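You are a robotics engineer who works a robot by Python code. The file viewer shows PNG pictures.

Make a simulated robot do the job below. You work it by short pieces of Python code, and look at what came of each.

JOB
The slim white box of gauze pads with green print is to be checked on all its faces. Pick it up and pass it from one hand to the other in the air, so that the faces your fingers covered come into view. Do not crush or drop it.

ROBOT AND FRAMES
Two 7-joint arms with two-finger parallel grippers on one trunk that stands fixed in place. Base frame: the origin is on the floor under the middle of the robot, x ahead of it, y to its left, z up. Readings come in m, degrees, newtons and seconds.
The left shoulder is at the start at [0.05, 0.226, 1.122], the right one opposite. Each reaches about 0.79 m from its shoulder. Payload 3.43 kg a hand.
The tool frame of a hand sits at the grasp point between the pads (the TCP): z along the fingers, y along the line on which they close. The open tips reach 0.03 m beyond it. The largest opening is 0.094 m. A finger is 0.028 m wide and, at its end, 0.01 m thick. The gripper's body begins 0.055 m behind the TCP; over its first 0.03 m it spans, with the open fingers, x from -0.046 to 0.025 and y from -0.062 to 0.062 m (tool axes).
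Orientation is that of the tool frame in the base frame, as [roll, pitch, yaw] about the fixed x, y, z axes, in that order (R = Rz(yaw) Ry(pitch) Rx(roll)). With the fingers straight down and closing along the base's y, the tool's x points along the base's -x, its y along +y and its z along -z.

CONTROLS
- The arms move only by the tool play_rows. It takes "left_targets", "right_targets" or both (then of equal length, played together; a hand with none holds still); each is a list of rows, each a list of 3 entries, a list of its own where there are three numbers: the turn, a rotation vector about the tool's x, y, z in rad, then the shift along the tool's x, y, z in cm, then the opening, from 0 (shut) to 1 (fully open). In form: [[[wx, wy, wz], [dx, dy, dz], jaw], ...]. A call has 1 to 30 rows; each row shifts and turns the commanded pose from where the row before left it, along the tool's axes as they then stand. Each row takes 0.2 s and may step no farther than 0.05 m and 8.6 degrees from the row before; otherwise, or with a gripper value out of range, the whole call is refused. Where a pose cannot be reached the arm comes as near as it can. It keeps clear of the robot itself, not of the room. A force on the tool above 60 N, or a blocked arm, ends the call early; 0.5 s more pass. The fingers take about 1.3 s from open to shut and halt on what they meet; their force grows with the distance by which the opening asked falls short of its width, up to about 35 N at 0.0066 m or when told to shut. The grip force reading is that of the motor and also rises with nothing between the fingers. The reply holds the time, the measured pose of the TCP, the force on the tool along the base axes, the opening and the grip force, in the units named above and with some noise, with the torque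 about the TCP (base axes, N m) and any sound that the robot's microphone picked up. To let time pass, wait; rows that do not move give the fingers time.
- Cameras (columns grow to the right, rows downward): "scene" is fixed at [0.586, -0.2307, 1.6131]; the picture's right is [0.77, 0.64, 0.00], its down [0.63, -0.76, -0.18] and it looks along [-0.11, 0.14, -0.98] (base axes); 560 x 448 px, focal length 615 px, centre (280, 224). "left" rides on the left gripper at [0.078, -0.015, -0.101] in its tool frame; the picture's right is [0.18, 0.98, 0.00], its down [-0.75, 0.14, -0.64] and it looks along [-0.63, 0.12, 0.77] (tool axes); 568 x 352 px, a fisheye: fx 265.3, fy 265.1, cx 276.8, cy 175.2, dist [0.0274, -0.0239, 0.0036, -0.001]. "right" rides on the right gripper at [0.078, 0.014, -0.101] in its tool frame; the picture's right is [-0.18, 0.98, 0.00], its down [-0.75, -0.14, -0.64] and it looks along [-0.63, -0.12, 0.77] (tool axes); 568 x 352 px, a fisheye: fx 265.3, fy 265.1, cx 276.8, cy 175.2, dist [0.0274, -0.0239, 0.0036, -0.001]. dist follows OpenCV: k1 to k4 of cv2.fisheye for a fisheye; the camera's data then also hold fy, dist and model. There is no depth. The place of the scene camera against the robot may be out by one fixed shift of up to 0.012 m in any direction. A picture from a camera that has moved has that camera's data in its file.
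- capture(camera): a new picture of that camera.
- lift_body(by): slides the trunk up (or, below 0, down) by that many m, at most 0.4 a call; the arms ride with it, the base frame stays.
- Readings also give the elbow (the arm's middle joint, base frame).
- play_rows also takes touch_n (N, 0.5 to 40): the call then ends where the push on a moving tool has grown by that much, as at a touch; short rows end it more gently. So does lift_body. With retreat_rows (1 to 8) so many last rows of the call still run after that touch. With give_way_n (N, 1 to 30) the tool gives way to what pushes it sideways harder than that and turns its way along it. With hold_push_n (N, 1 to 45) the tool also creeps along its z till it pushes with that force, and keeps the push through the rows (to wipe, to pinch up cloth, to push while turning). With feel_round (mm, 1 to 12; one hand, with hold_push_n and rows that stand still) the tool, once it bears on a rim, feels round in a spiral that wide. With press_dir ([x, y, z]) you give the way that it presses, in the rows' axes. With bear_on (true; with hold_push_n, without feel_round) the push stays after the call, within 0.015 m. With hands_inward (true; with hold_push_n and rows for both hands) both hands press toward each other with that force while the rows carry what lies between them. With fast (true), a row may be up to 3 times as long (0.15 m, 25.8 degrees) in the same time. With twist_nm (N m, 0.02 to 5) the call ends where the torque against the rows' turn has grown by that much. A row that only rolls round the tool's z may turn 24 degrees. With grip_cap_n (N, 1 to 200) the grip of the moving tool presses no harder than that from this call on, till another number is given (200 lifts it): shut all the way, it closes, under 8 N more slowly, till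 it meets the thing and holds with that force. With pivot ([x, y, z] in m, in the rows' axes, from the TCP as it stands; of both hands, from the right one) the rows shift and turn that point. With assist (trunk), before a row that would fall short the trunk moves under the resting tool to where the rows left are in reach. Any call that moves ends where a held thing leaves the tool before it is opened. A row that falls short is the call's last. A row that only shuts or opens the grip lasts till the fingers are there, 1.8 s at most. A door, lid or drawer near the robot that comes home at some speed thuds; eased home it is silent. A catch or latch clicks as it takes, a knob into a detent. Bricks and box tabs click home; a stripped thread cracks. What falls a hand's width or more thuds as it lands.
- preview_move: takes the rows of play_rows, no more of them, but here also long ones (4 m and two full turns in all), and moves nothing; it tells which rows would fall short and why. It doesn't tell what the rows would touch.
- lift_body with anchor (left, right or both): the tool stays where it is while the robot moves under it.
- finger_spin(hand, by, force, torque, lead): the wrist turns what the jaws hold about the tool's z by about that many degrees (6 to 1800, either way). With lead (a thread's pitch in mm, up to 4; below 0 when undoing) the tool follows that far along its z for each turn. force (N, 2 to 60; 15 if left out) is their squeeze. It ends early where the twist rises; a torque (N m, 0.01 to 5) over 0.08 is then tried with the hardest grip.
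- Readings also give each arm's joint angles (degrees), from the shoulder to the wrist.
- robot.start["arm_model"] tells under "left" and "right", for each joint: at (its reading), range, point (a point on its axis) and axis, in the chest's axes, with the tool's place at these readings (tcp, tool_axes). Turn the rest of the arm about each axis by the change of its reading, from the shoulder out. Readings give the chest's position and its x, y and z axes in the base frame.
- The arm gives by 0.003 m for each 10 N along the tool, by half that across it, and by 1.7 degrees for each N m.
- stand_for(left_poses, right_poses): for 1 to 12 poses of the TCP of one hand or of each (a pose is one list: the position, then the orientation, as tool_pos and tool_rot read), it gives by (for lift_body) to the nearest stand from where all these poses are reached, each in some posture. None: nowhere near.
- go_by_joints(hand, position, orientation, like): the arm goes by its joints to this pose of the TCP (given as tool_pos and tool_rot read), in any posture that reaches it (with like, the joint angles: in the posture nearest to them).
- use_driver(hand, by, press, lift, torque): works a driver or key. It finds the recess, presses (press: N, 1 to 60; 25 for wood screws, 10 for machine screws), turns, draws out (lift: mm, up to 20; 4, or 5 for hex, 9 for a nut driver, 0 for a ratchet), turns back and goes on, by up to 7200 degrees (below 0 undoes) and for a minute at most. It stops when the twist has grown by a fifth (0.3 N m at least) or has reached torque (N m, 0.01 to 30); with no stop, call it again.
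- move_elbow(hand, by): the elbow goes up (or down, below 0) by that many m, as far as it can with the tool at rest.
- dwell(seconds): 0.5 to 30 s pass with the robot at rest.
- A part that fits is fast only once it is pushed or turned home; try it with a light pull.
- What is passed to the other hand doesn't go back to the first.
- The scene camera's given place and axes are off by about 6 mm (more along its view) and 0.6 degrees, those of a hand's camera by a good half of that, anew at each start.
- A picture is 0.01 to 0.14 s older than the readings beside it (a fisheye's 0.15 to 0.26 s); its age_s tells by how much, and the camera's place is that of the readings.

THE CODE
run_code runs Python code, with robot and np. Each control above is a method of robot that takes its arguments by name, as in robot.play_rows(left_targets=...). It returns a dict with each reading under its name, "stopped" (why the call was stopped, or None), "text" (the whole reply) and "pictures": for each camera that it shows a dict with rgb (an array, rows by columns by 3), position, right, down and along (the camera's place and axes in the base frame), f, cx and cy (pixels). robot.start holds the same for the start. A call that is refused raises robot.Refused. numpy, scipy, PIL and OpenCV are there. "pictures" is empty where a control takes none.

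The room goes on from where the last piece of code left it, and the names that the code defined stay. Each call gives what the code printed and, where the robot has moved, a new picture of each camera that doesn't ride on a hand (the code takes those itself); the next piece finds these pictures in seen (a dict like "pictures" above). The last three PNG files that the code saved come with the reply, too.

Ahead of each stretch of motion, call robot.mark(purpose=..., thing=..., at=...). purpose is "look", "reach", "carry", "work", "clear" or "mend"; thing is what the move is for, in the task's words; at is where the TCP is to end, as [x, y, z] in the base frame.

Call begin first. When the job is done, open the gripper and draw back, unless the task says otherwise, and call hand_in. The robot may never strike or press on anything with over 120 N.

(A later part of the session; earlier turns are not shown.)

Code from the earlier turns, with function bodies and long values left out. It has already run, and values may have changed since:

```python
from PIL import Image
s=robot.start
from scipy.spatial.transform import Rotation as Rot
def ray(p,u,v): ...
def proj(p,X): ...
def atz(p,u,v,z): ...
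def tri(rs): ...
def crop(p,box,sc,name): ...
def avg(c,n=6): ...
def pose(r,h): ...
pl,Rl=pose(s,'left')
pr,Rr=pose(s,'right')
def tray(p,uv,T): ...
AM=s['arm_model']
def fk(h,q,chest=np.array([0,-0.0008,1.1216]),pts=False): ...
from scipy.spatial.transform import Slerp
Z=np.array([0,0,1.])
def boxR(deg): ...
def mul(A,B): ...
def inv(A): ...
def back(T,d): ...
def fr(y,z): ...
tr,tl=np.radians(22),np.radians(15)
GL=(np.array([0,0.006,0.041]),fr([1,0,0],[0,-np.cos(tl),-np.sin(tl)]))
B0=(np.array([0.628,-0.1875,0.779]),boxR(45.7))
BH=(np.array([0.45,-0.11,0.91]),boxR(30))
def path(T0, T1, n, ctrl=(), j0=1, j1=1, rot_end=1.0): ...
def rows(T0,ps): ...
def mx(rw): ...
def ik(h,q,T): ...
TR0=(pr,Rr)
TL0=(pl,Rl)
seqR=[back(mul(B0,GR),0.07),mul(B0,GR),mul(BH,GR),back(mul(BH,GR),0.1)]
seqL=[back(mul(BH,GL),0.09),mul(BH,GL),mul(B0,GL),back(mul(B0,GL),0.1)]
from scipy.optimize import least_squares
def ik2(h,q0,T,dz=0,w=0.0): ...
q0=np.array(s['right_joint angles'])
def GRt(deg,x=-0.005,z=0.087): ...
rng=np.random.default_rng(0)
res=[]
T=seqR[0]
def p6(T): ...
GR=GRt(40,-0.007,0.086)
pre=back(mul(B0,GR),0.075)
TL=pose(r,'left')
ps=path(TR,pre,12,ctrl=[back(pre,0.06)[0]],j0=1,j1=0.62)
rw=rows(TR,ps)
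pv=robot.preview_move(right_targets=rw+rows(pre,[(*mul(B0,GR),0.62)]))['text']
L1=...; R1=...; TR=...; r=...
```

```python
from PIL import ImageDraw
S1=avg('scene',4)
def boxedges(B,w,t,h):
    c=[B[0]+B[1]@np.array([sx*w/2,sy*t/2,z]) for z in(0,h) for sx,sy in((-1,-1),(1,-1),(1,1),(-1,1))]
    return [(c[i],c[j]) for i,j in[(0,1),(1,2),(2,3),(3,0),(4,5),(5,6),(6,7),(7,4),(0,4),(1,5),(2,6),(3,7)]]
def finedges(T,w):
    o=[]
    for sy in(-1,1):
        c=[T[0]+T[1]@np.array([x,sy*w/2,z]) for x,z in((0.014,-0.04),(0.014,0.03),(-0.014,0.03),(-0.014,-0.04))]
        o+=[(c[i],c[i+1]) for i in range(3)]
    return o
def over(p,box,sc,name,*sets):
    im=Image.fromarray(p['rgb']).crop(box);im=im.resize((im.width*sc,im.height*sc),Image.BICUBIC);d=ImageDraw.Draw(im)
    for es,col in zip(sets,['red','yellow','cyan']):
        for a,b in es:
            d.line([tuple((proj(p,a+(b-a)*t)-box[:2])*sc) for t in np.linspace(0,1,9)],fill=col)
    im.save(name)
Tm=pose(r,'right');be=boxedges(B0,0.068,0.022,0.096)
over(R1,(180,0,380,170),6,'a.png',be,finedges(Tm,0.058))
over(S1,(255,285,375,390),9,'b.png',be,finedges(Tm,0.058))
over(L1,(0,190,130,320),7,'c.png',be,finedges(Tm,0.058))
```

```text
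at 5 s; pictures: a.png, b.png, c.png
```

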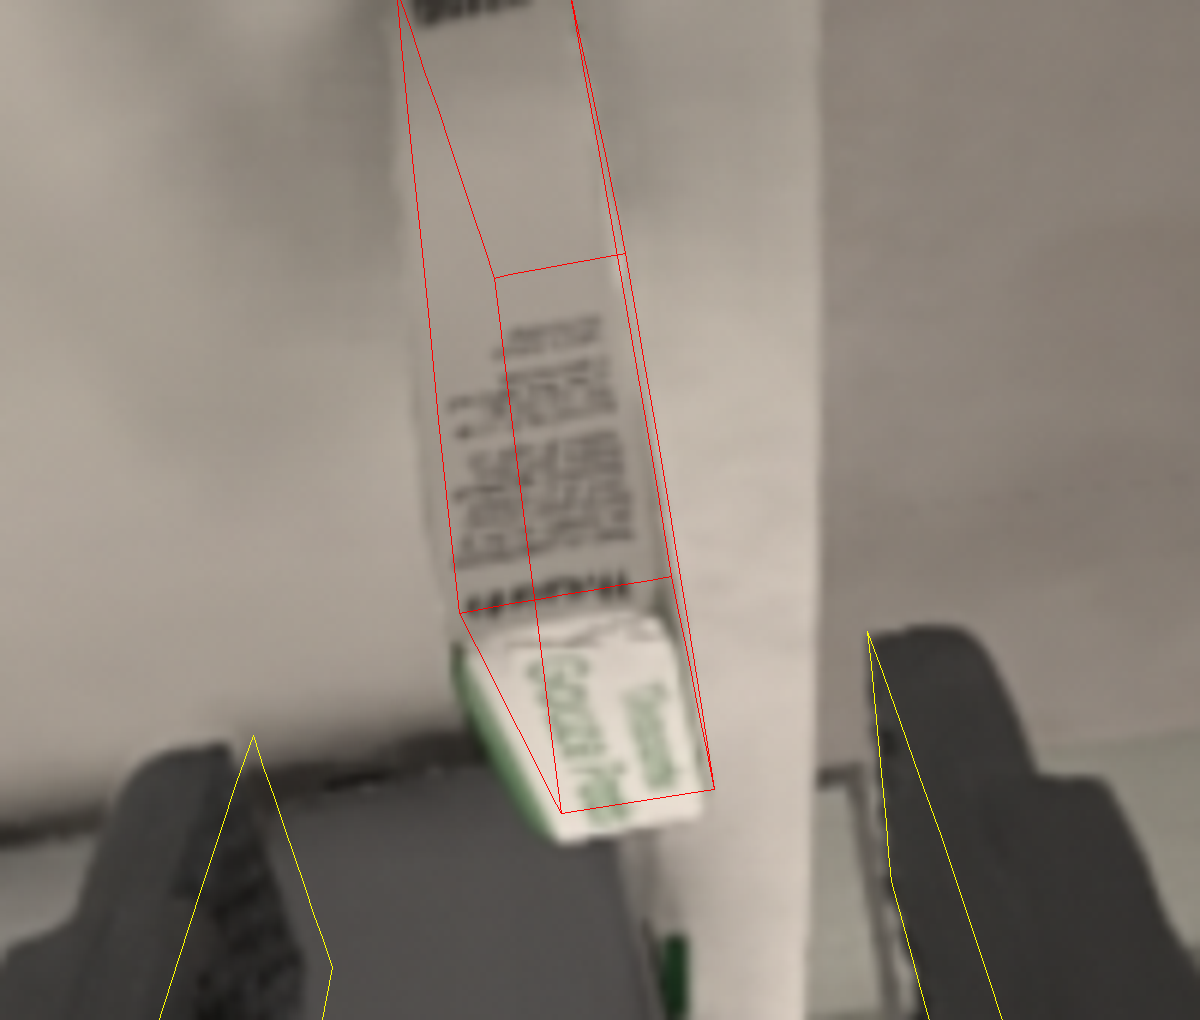

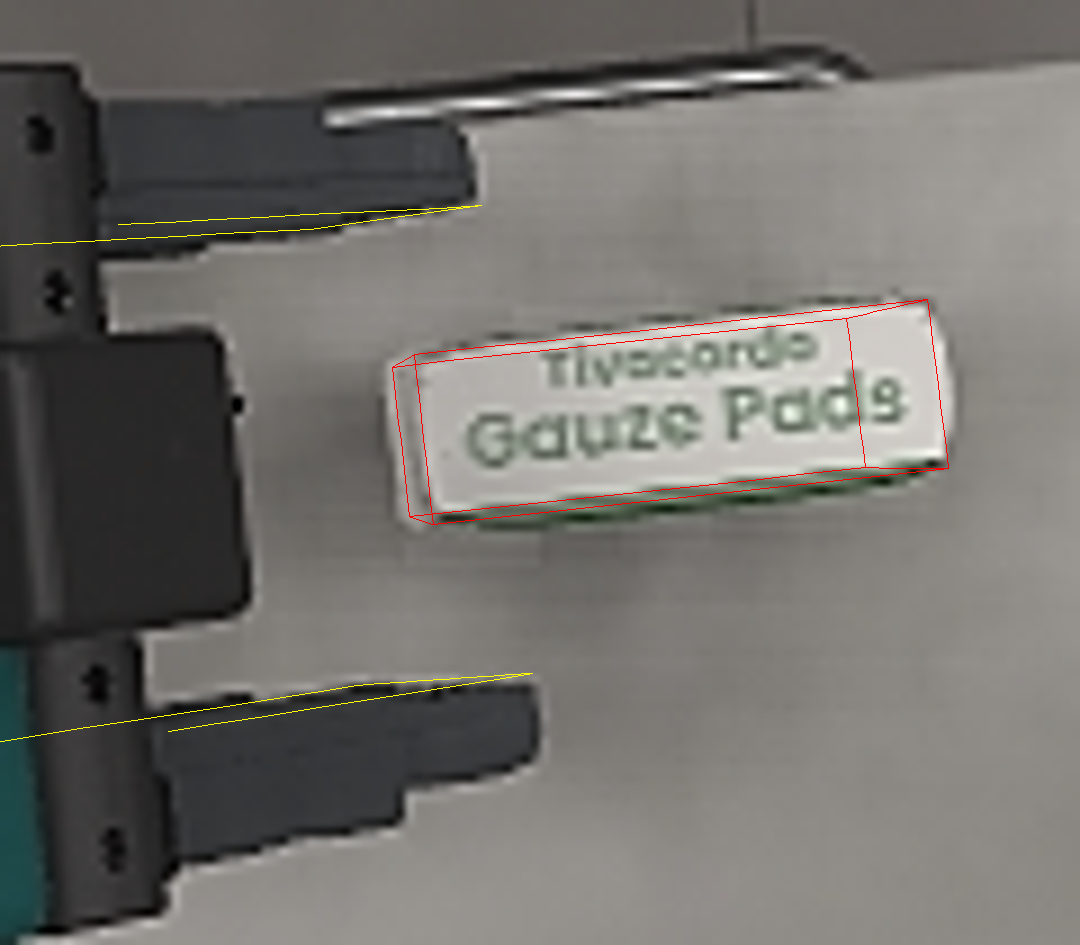

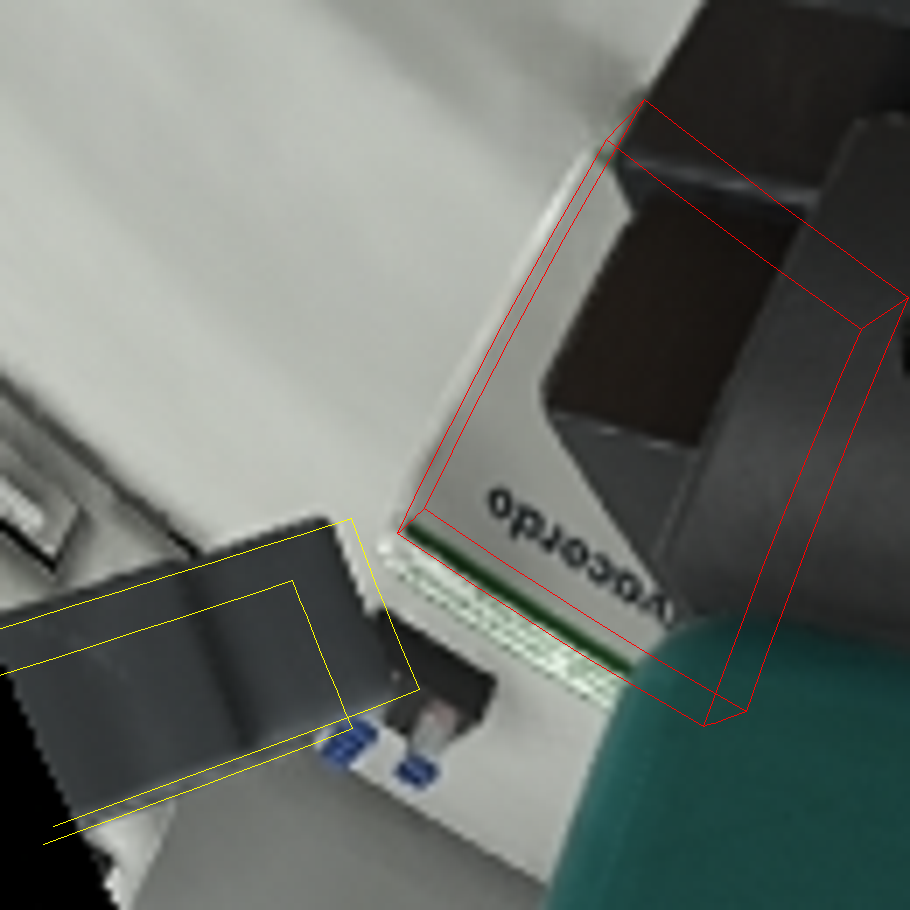

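```python
B0=(np.array([0.6278,-0.1877,0.780]),boxR(45.7));GR=GRt(40,-0.007,0.088)
G=mul(B0,GR)
robot.mark(purpose='reach',thing='box of gauze pads',at=G[0].tolist())
rw=rows(TR,path(TR,G,6,j0=0.62,j1=0.45))+[[[0,0,0],[0,0,0],0.0]]
r=robot.play_rows(right_targets=rw,grip_cap_n=5);print(r['text']);TR=G
R2=avg('right',3);S2=avg('scene',3);L2=avg('left',3)
Tm=pose(r,'right');be=boxedges(B0,0.068,0.022,0.098);fe=finedges(Tm,r['right_grip_width'])
over(R2,(130,0,430,260),4,'a.png',be,fe)
over(S2,(255,285,375,390),9,'b.png',be,fe)
over(L2,(0,190,130,320),7,'c.png',be,fe)
print(robot.capture(camera='scene')['text'])
```

```text
time_s: 7.5
left_tool_pos: [0.4097, 0.015, 0.8822]
left_tool_rot: [-179.9, 0.0, 180.0]
left_wrist_force: [-0.6, 0.7, -0.8]
left_ft_torque: [-0.03, -0.02, 0.01]
left_grip_width: 0.0939
left_gripper_force: 0.1
left_joint angles: [95.1, 17.7, -83.1, 97.9, -83.9, 97.7, -99.0]
left_elbow: [0.3447, 0.2997, 1.03]
right_tool_pos: [0.6216, -0.1923, 0.8665]
right_tool_rot: [179.7, 39.7, -134.6]
right_wrist_force: [0.0, -0.2, -0.1]
right_ft_torque: [-0.06, -0.04, 0.01]
right_grip_width: 0.0299
right_gripper_force: 6.4
right_joint angles: [-67.2, 140.9, 53.7, 77.5, 130.2, -36.7, -26.6]
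right_elbow: [0.2833, -0.4054, 1.0857]
right joints allow a turn about the tool's z of: [210.0, -140.0]
trunk travel left (down, up): [-0.029, 0.237]
chest position: [0.0005, 0.0007, 1.0025]
chest axes: [[1.0, 0.0, 0.0], [0.0, 1.0, 0.0], [0.0, 0.0, 1.0]]
taken
at 8 s; pictures: scene, a.png, b.png, c.png
```

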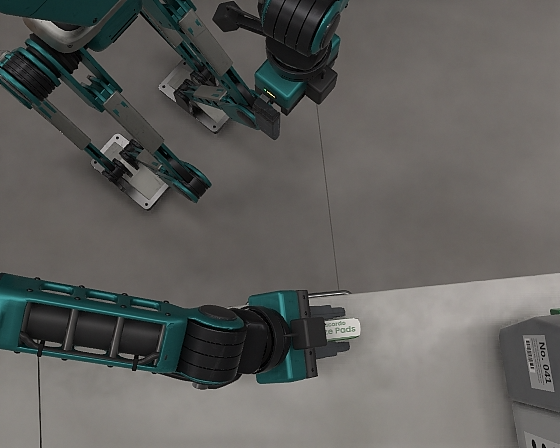

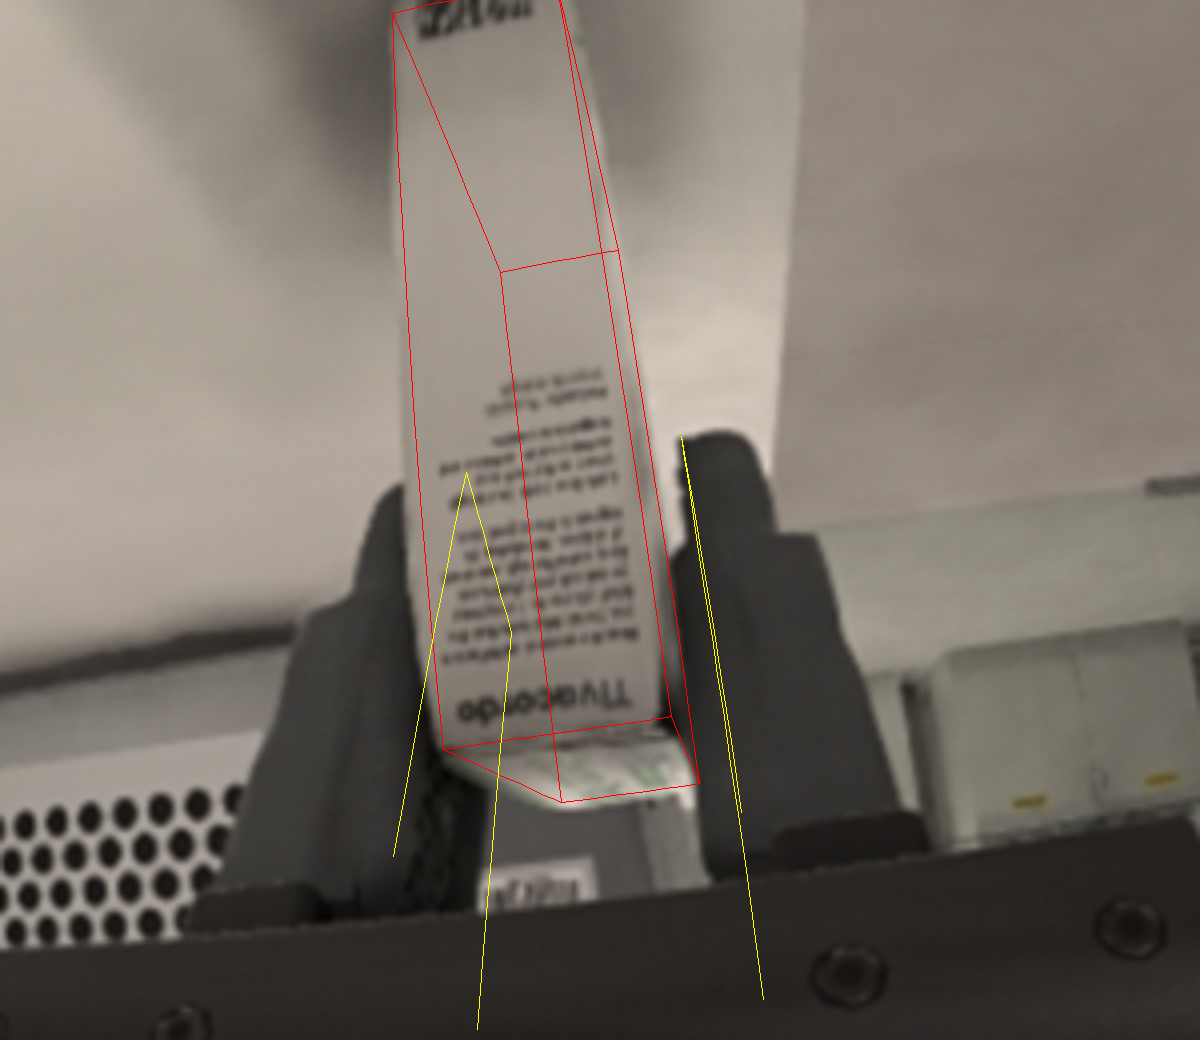

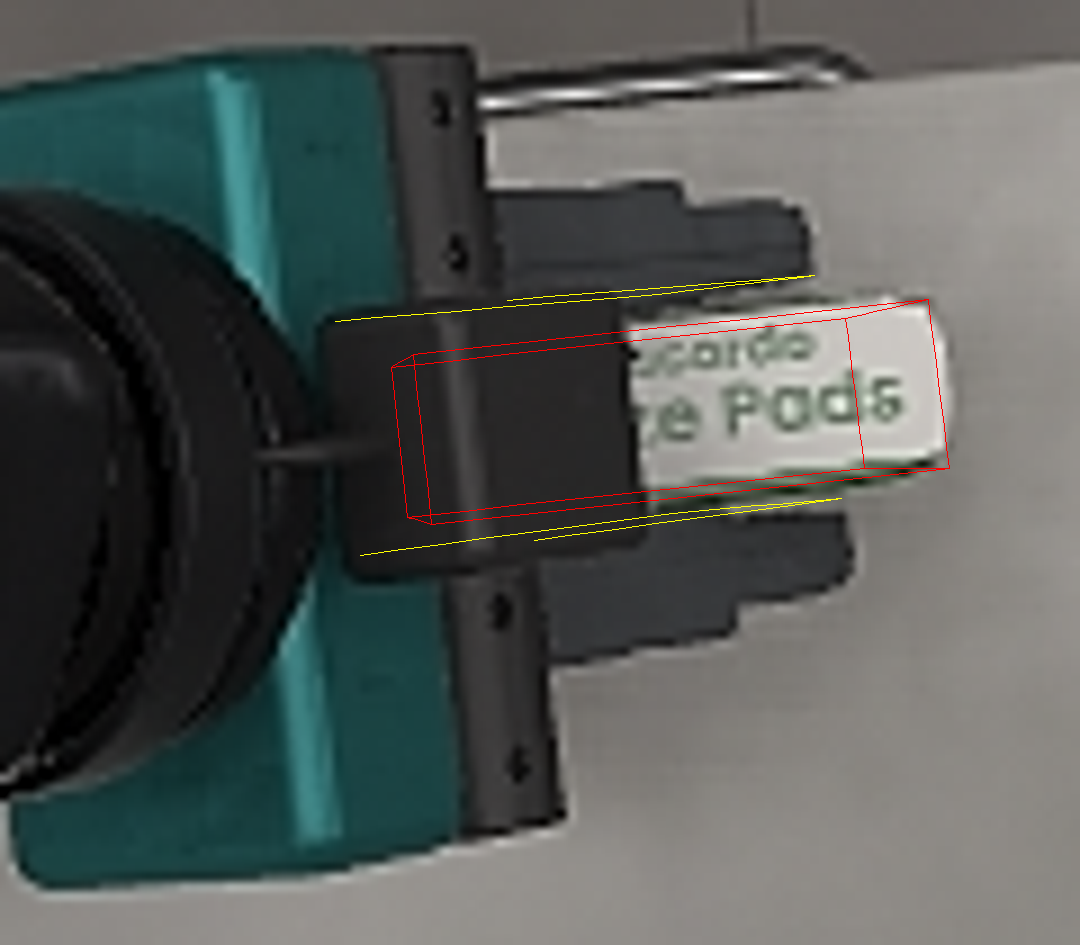

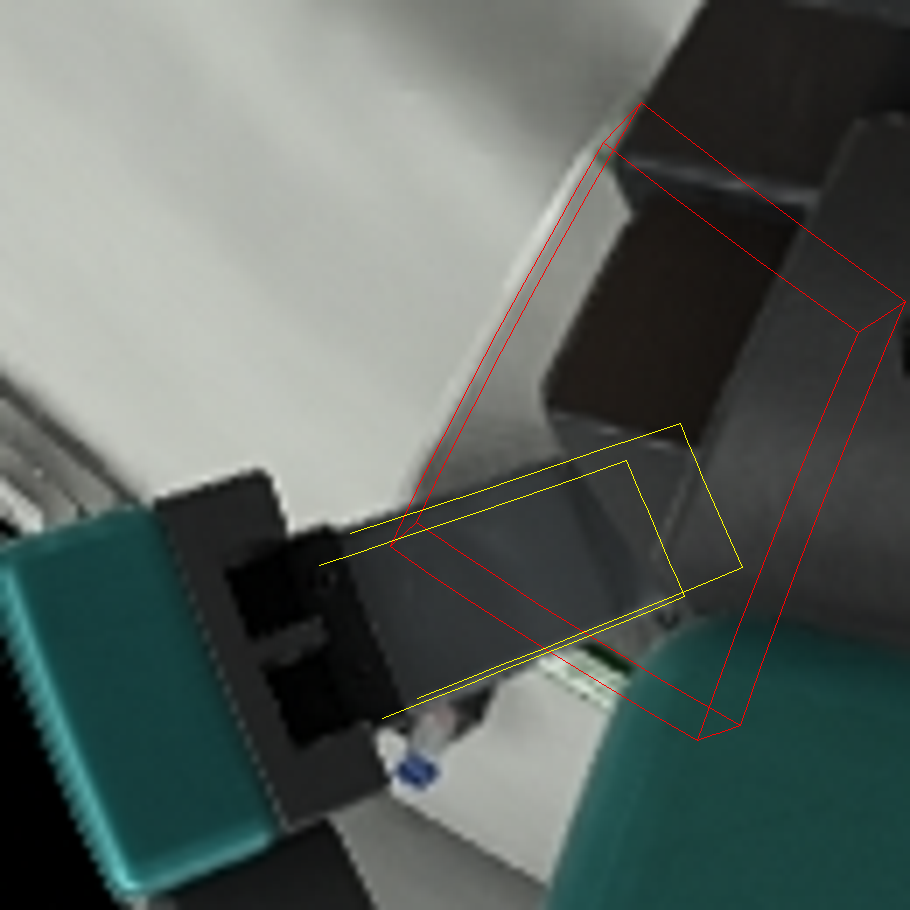

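```python
GRm=mul(inv(B0),pose(r,'right'));print(GRm)
def GLt(deg,y=0.004,z=0.040):
    t=np.radians(deg);return (np.array([0,y,z]),fr([1,0,0],[0,-np.cos(t),-np.sin(t)]))
for deg,BH in((15,(np.array([0.47,-0.14,0.87]),boxR(33))),(22,(np.array([0.47,-0.14,0.87]),boxR(33))),(28,(np.array([0.47,-0.14,0.87]),boxR(33)))):
    GL=GLt(deg)
    seqL=[back(mul(BH,GL),0.08),mul(BH,GL),mul((B0[0]+0.03*Z,B0[1]),GL),mul(B0,GL),back(mul(B0,GL),0.1)]
    q=r['left_joint angles'];T0=TL
    for T in seqL:
        for p_,R_m,j in path(T0,T,5):q,e=ik2('left',q,(p_,R_m),-0.119)
        T0=T;print(deg,T[0],np.round(q),round(e,4),fk('left',q,np.array([0,0,1.0025]),True)[2][3])
    H=mul(BH,GR)
    print(robot.preview_move(right_targets=rows(TR,[(*T,0) for T in[H,H]]),left_targets=rows(TL,[(*T,1) for T in seqL[:2]]))['text'])
    Rb=back(H,0.14)
    print(robot.preview_move(right_targets=rows(TR,[(*T,0) for T in[H,H,Rb,Rb,Rb,Rb]]),left_targets=rows(TL,[(*T,1) for T in seqL[:2]+seqL[1:]]))['text'])
q=r['right_joint angles']
for T in((TR[0]+0.03*Z,TR[1]),H,Rb):
    q,e=ik2('right',q,T,-0.119);print(np.round(q),e,T[0])
R3=avg('right',2);print(np.abs(R3['rgb'].astype(int)-R2['rgb']).mean())
```

```text
(array([-0.0076,  0.0012,  0.0865]), array([[-0.7694,  0.0019,  0.6388],
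       [ 0.004 ,  1.    ,  0.0019],
       [-0.6388,  0.004 , -0.7694]]))
15 [ 0.4257 -0.0718  0.9307] [  78.   33.  -82.  125. -155.   40. -120.] 0.0 [0.3096 0.3755 0.949 ]
15 [ 0.4678 -0.1366  0.91  ] [  77.   20.  -84.  108. -157.   36. -122.] 0.0 [0.335  0.31   0.9364]
15 [ 0.6249 -0.1849  0.85  ] [  74.   -2.  -84.   61. -162.   22. -123.] 0.0 [0.3411 0.1955 0.9185]
15 [ 0.6249 -0.1849  0.82  ] [  66.   -3.  -78.   58. -164.   20. -131.] 0.0 [0.3287 0.1877 0.8859]
15 [ 0.5558 -0.1174  0.8459] [  53.   11.  -63.   92. -164.   38. -143.] 0.0 [0.2956 0.2678 0.8276]
every row is in reach
every row is in reach
22 [ 0.4274 -0.0744  0.94  ] [  84.   31.  -82.  123. -140.   45. -127.] 0.0 [0.3187 0.3663 0.9755]
22 [ 0.4678 -0.1366  0.91  ] [  81.   19.  -84.  107. -144.   41. -128.] 0.0 [0.3408 0.304  0.9574]
22 [ 0.6249 -0.1849  0.85  ] [  78.   -3.  -87.   60. -144.   26. -134.] 0.0 [0.3463 0.1902 0.9419]
22 [ 0.6249 -0.1849  0.82  ] [  75.   -4.  -87.   57. -148.   23. -133.] 0.0 [0.3414 0.1859 0.9234]
22 [ 0.5586 -0.1202  0.8575] [  73.   14.  -83.   91. -155.   39. -126.] 0.0 [0.3373 0.2824 0.919 ]
every row is in reach
every row is in reach
28 [ 0.4294 -0.0774  0.9476] [  87.   29.  -80.  120. -129.   49. -132.] 0.0 [0.3253 0.3553 0.9934]
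28 [ 0.4678 -0.1366  0.91  ] [  84.   17.  -84.  105. -134.   45. -134.] 0.0 [0.3445 0.2965 0.9717]
28 [ 0.6249 -0.1849  0.85  ] [  80.   -5.  -87.   57. -131.   31. -145.] 0.0 [0.3473 0.1817 0.9537]
28 [ 0.6249 -0.1849  0.82  ] [  77.   -5.  -88.   55. -134.   28. -144.] 0.0 [0.3436 0.1781 0.9374]
28 [ 0.5617 -0.1232  0.8669] [  78.   13.  -84.   88. -143.   43. -132.] 0.0 [0.3451 0.2729 0.9442]
every row is in reach
every row is in reach
[-64. 141.  54.  77. 131. -40. -26.] 1.0715279313514577e-07 [ 0.6229 -0.1927  0.898 ]
[-35. 133.  46. 121.  97. -39.  37.] 6.073895021604904e-06 [ 0.4641 -0.1438  0.958 ]
[-18. 118.  54. 124. 115. -63.  25.] 1.3526350544862796e-06 [ 0.3887 -0.1928  1.0652]
2.031219990396927
at 8 s; pictures: scene
```

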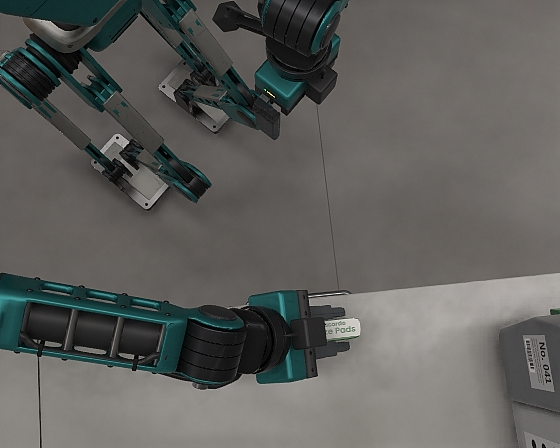

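```python
BH=(np.array([0.47,-0.14,0.87]),boxR(33));GL=GLt(20,0.010,0.043)
H=mul(BH,GR);Lpre=back(mul(BH,GL),0.065)
n=17
pR=path(TR,H,n,ctrl=[TR[0]+0.08*Z,TR[0]+0.09*Z+np.array([-0.03,0.01,0])],j0=0,j1=0)
pL=path(TL,Lpre,n,ctrl=[back(Lpre,0.04)[0]])
rwR,rwL=rows(TR,pR),rows(TL,pL);print(mx(rwR),mx(rwL))
pv=robot.preview_move(right_targets=rwR,left_targets=rwL)['text'];print(pv)
if 'every row is in reach' in pv:
    robot.mark(purpose='carry',thing='box of gauze pads',at=H[0].tolist())
    r=robot.play_rows(right_targets=rwR,left_targets=rwL,grip_cap_n=5);print(r['text']);TR=H;TL=Lpre
    R4=avg('right',3);S4=avg('scene',3);L4=avg('left',3)
    Bm=mul(pose(r,'right'),inv(GRm));be=boxedges(Bm,0.068,0.022,0.098)
    fe=finedges(pose(r,'right'),r['right_grip_width']);fl=finedges(pose(r,'left'),r['left_grip_width'])
    over(R4,(130,0,530,260),3,'a.png',be,fe,fl)
    over(S4,(160,100,320,240),7,'b.png',be,fe,fl)
    over(L4,(100,0,460,280),3,'c.png',be,fe,fl)
```

```text
(np.float64(1.0262365153673936), np.float64(1.793962401820505)) (np.float64(7.100478850173452), np.float64(0.9544575956272123))
every row is in reach
time_s: 11.5
left_tool_pos: [0.4324, -0.0801, 0.9343]
left_tool_rot: [-179.9, 70.0, 122.8]
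left_wrist_force: [1.1, -0.2, -1.1]
left_ft_torque: [-0.04, 0.0, 0.01]
left_grip_width: 0.0939
left_gripper_force: 0.0
left_joint angles: [81.8, 30.4, -82.4, 122.0, -144.7, 42.6, -125.3]
left_elbow: [0.3204, 0.3616, 0.9668]
right_tool_pos: [0.464, -0.1443, 0.9579]
right_tool_rot: [-179.9, 40.1, -146.8]
right_wrist_force: [-0.1, 0.4, 0.0]
right_ft_torque: [-0.03, 0.01, -0.02]
right_grip_width: 0.0299
right_gripper_force: 6.5
right_joint angles: [-31.4, 135.7, 41.0, 121.3, 100.2, -35.4, 35.2]
right_elbow: [0.1809, -0.4279, 1.1874]
left joints allow a turn about the tool's z of: [90.0, -230.0]
right joints allow a turn about the tool's z of: [140.0, -210.0]
trunk travel left (down, up): [-0.029, 0.237]
chest position: [-0.0003, 0.0001, 1.0025]
chest axes: [[1.0, 0.0, 0.0], [0.0, 1.0, 0.0], [0.0, 0.0, 1.0]]
at 11 s; pictures: scene, a.png, b.png, c.png
```

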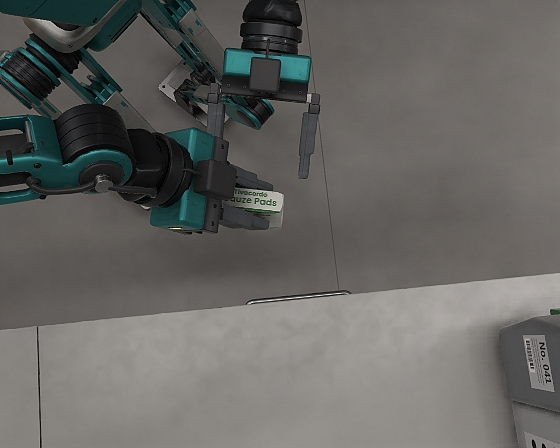

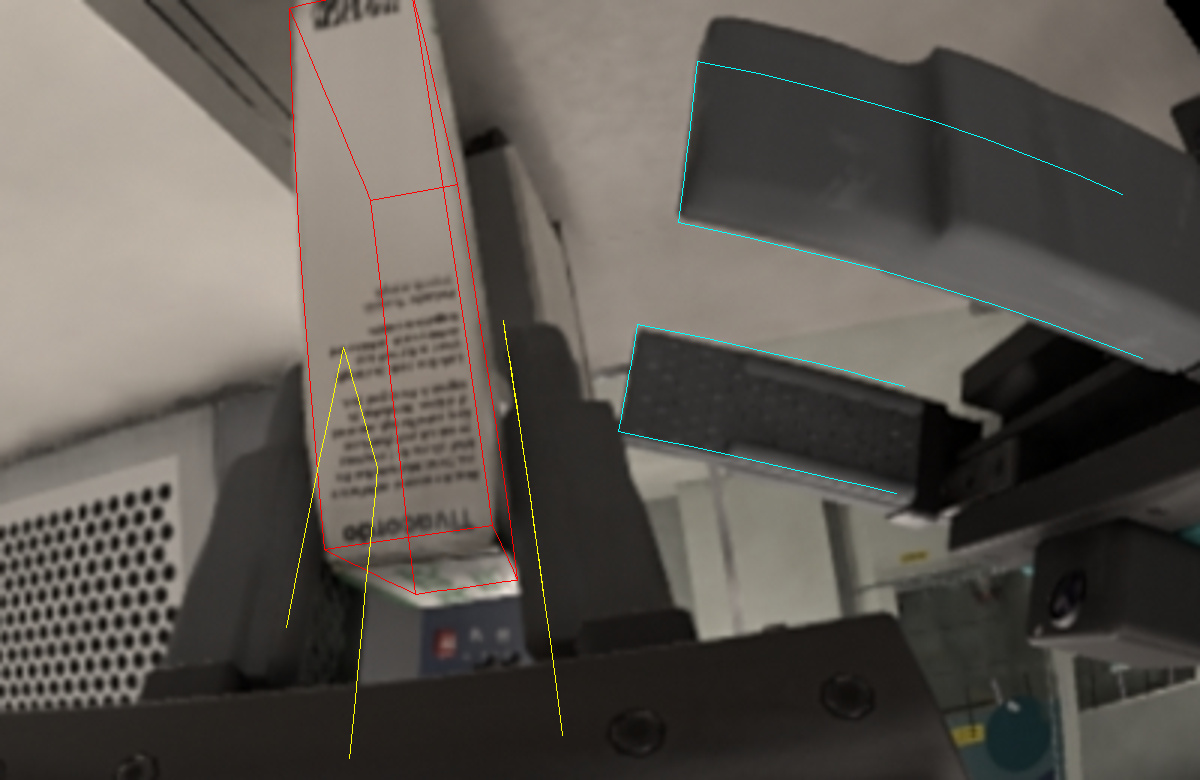

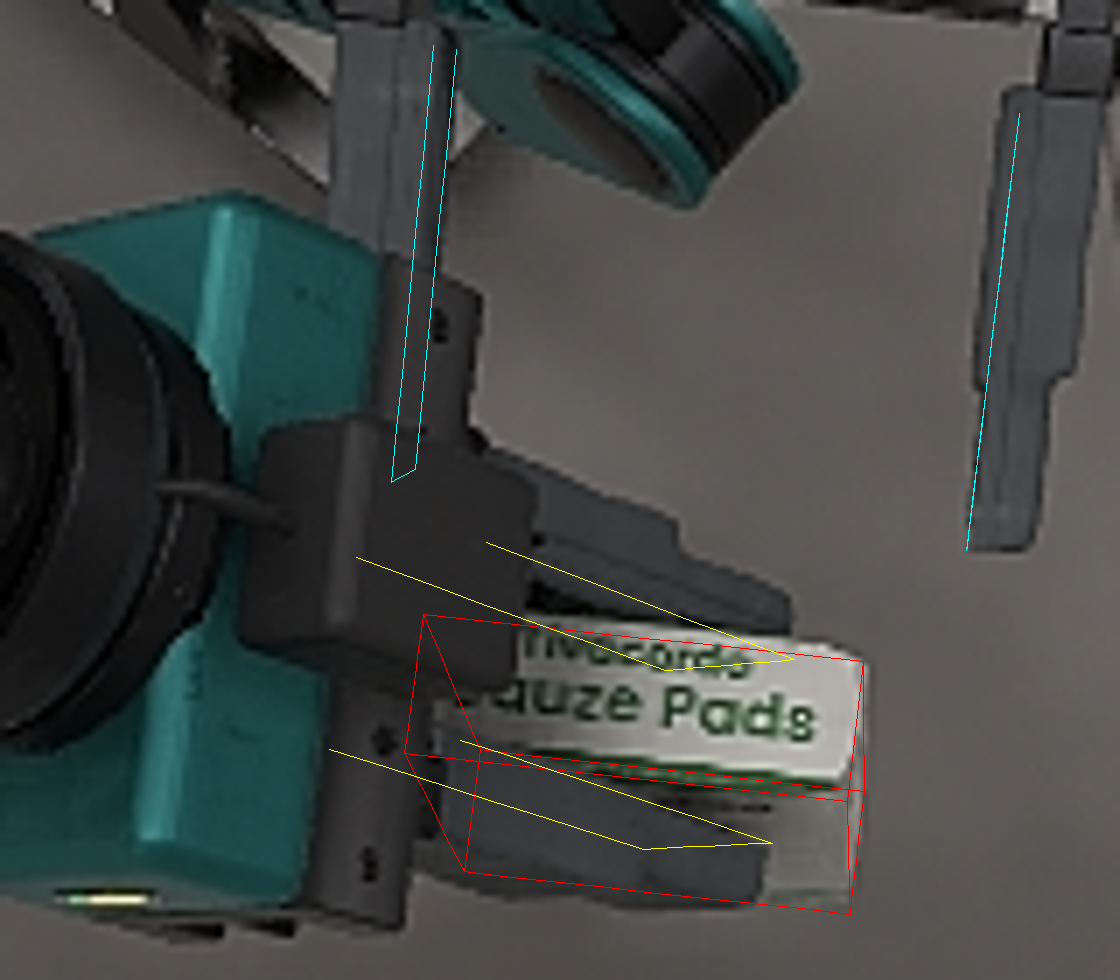

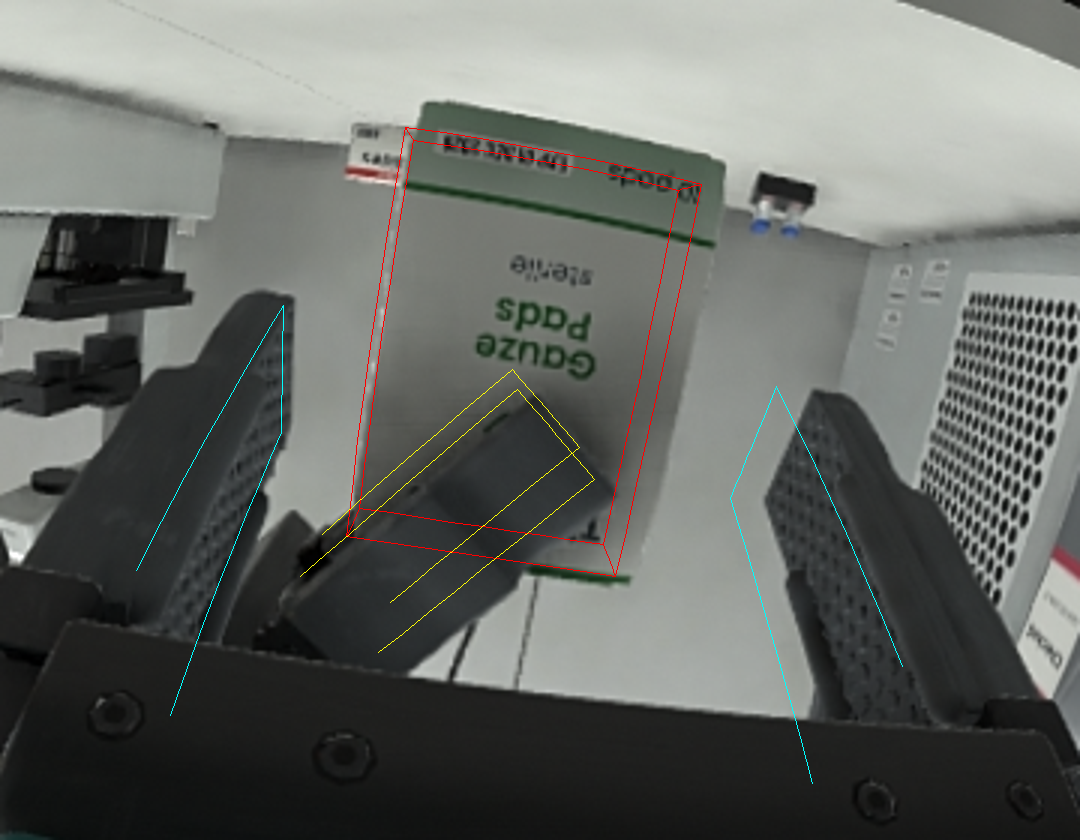

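```python
GL=GLt(17,0.002,0.042)
Lg=mul((Bm[0],BH[1]),GL);print(Bm,Lg[0])
rw=rows(TL,path(TL,Lg,6))+[[[0,0,0],[0,0,0],0.0]]
pv=robot.preview_move(left_targets=rw)['text'];print(pv)
if 'every row is in reach' in pv:
    robot.mark(purpose='reach',thing='box of gauze pads',at=Lg[0].tolist())
    r=robot.play_rows(left_targets=rw,grip_cap_n=5);print(r['text']);TL=Lg
    R5=avg('right',3);S5=avg('scene',3);L5=avg('left',3)
    Bm=mul(pose(r,'right'),inv(GRm));be=boxedges(Bm,0.068,0.022,0.098)
    fe=finedges(pose(r,'right'),r['right_grip_width']);fl=finedges(pose(r,'left'),r['left_grip_width'])
    over(R5,(130,0,530,260),3,'a.png',be,fe,fl)
    over(S5,(160,100,320,240),7,'b.png',be,fe,fl)
    crop(L5,(100,0,460,280),3,'c.png')
```

```text
(array([ 0.4718, -0.1412,  0.8715]), array([[ 0.8363, -0.5482, -0.0088],
       [ 0.5482,  0.8363,  0.0007],
       [ 0.007 , -0.0054,  1.    ]])) [ 0.4707 -0.1395  0.9135]
every row is in reach
time_s: 14.6
left_tool_pos: [0.4697, -0.1395, 0.9138]
left_tool_rot: [-179.6, 73.0, 123.6]
left_wrist_force: [-0.6, 0.0, -0.1]
left_ft_torque: [0.03, 0.02, -0.09]
left_grip_width: 0.0757
left_gripper_force: 6.9
left_joint angles: [77.3, 18.6, -82.9, 107.2, -152.2, 38.1, -125.4]
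left_elbow: [0.3381, 0.3038, 0.9389]
right_tool_pos: [0.4645, -0.144, 0.958]
right_tool_rot: [-179.9, 40.2, -146.6]
right_wrist_force: [0.9, 1.2, -0.2]
right_ft_torque: [0.05, -0.04, 0.09]
right_grip_width: 0.0299
right_gripper_force: 6.8
right_joint angles: [-31.5, 135.7, 41.1, 121.2, 100.2, -35.3, 35.1]
right_elbow: [0.1809, -0.4279, 1.1874]
left joints allow a turn about the tool's z of: [70.0, -180.0]
trunk travel left (down, up): [-0.029, 0.237]
chest position: [-0.0003, 0.0001, 1.0025]
chest axes: [[1.0, 0.0, 0.0], [0.0, 1.0, 0.0], [0.0, 0.0, 1.0]]
at 15 s; pictures: scene, a.png, b.png, c.png
```

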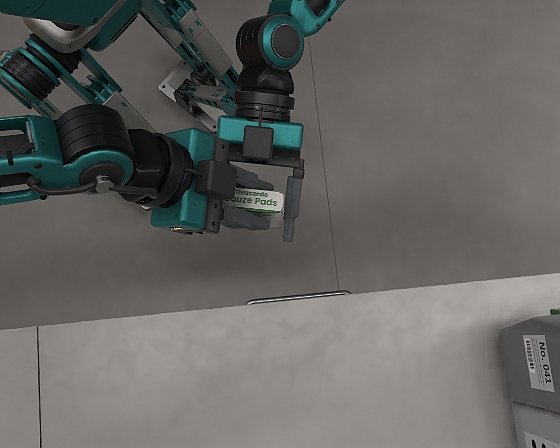

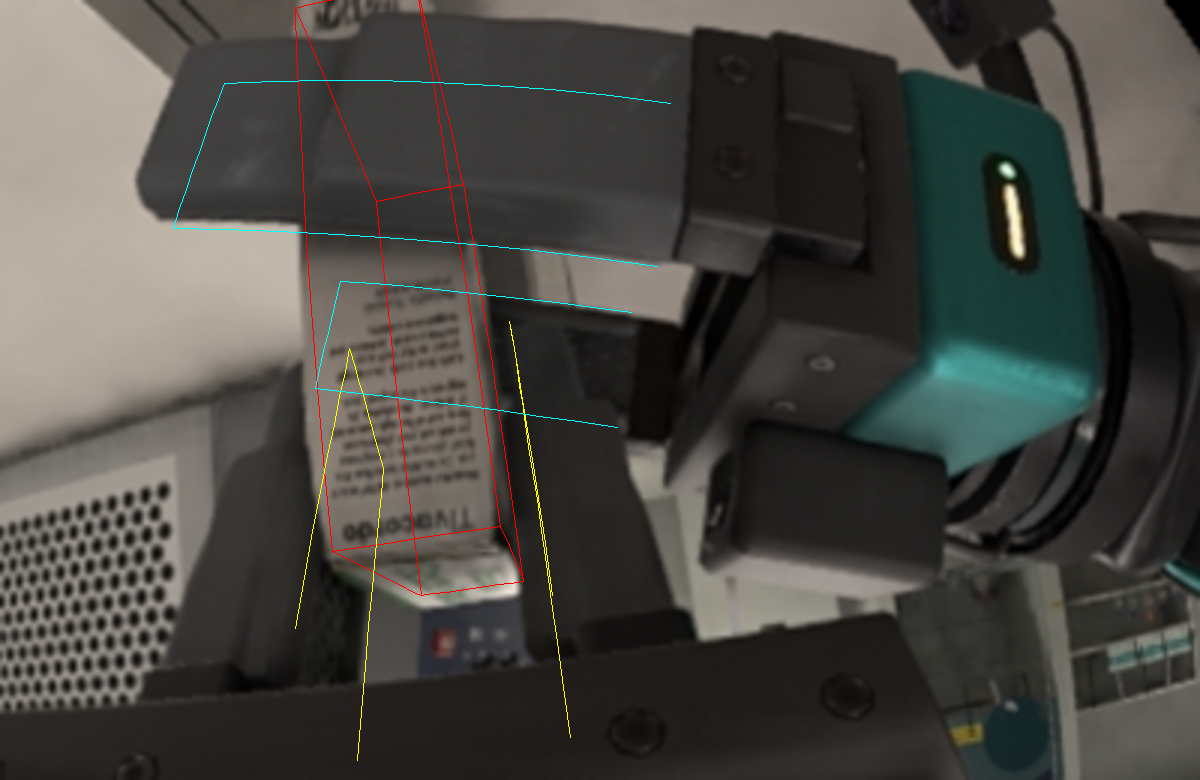

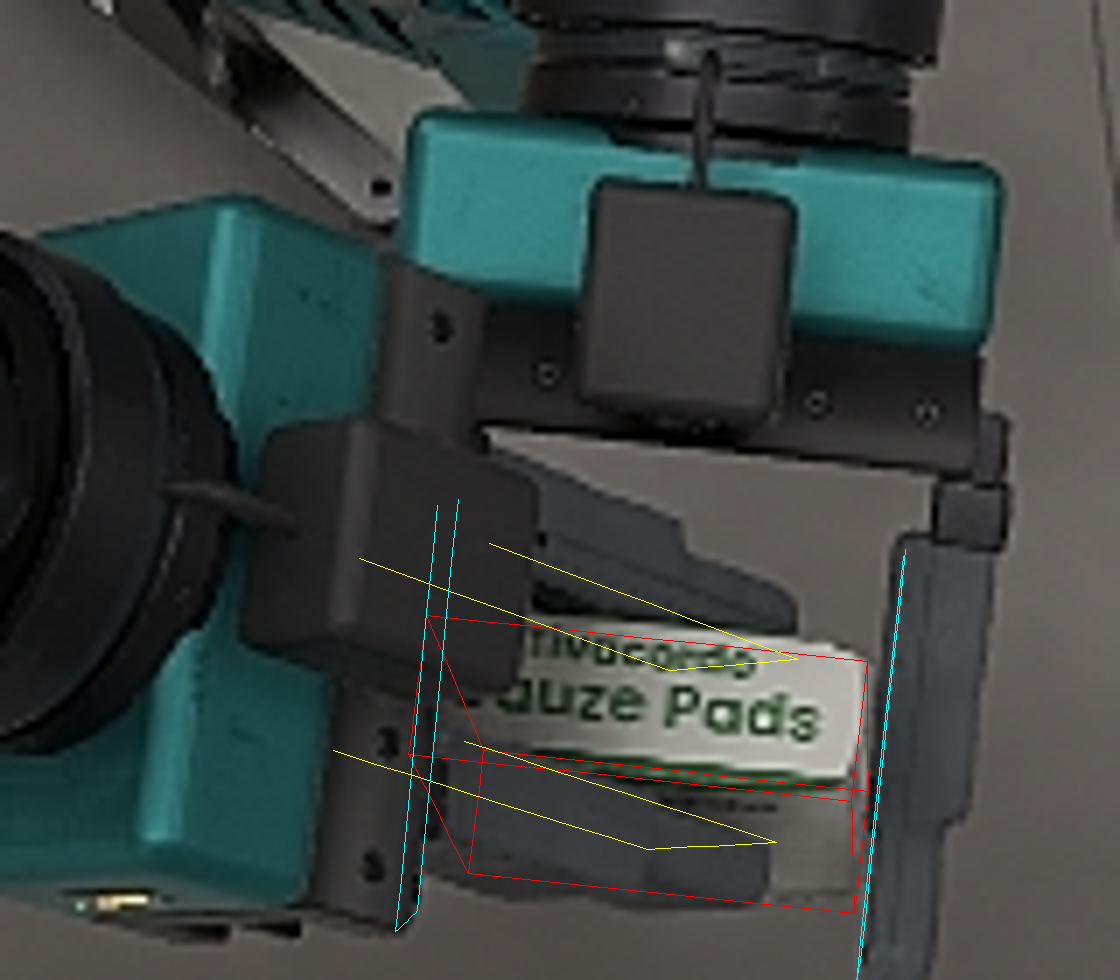

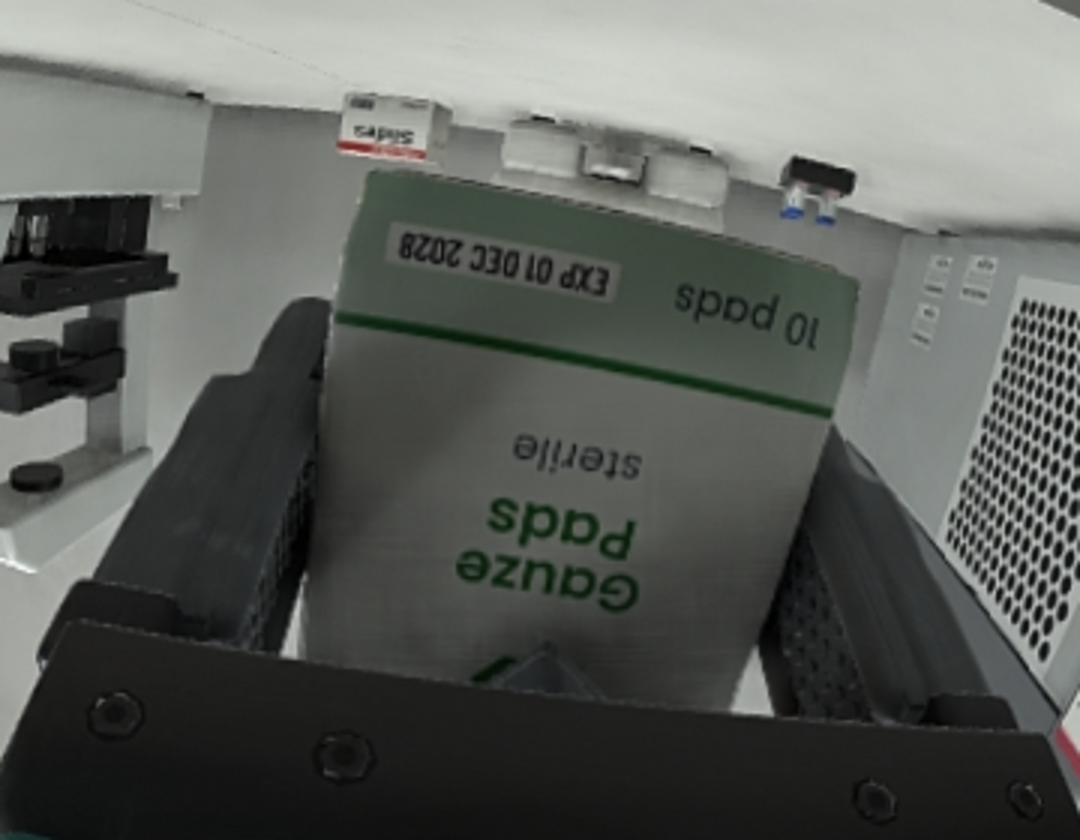

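```python
GLm=mul(inv(Bm),pose(r,'left'));print(GLm)
Rend=(np.array([0.41,-0.245,1.035]),TR[1])
ps=path(TR,Rend,9,ctrl=[back(TR,0.08)[0],back(TR,0.10)[0]])
js=[0.5,0.5,0.5,0.5,0.5,0.62,0.76,0.9,1.0]
ps=[(p,R,j) for (p,R,_),j in zip(ps,js)]
print([np.round(TR[1].T@(p[0]-TR[0]),4) for p in ps])
rw=[[[0,0,0],[0,0,0],0.5]]+rows(TR,ps)
pv=robot.preview_move(right_targets=rw)['text'];print(pv)
if 'every row is in reach' in pv:
    robot.mark(purpose='clear',thing='box of gauze pads',at=Rend[0].tolist())
    r=robot.play_rows(right_targets=rw);print(r['text']);TR=Rend
    R6=avg('right',3);S6=avg('scene',3);L6=avg('left',3)
    Bm=mul(pose(r,'left'),inv(GLm));be=boxedges(Bm,0.068,0.022,0.098)
    over(R6,(230,0,530,200),4,'a.png',be)
    crop(S6,(190,130,320,250),8,'b.png')
    crop(L6,(100,0,460,280),3,'c.png')
```

```text
(array([-0.0012,  0.0024,  0.0422]), array([[-0.0091,  0.9999, -0.0069],
       [ 0.2975, -0.0039, -0.9547],
       [-0.9547, -0.0108, -0.2975]]))
[array([ 0.    , -0.    , -0.0082]), array([ 0.    , -0.0001, -0.023 ]), array([ 0.0002, -0.0005, -0.0426]), array([ 0.0012, -0.0024, -0.0649]), array([ 0.0043, -0.0087, -0.0871]), array([ 0.0107, -0.0216, -0.1041]), array([ 0.0181, -0.0365, -0.1144]), array([ 0.0241, -0.0485, -0.1206]), array([ 0.0275, -0.0554, -0.1236])]
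every row is in reach
time_s: 17.2
left_tool_pos: [0.4697, -0.1397, 0.9138]
left_tool_rot: [-179.5, 72.9, 123.8]
left_wrist_force: [-0.6, -0.5, -0.2]
left_ft_torque: [0.04, 0.02, -0.03]
left_grip_width: 0.0756
left_gripper_force: 5.8
left_joint angles: [77.3, 18.6, -82.8, 107.2, -152.2, 38.2, -125.3]
left_elbow: [0.3381, 0.3038, 0.9389]
right_tool_pos: [0.4079, -0.2476, 1.0336]
right_tool_rot: [179.9, 40.0, -146.9]
right_wrist_force: [1.1, 0.0, 0.4]
right_ft_torque: [0.03, 0.04, -0.01]
right_grip_width: 0.0939
right_gripper_force: 0.0
right_joint angles: [-12.0, 110.9, 40.1, 122.4, 113.5, -61.0, 13.4]
right_elbow: [0.0871, -0.5049, 1.1179]
right joints allow a turn about the tool's z of: [190.0, -190.0]
trunk travel left (down, up): [-0.029, 0.237]
chest position: [-0.0003, -0.0001, 1.0025]
chest axes: [[1.0, 0.0, 0.0], [0.0, 1.0, 0.0003], [0.0, -0.0003, 1.0]]
at 17 s; pictures: scene, a.png, b.png, c.png
```

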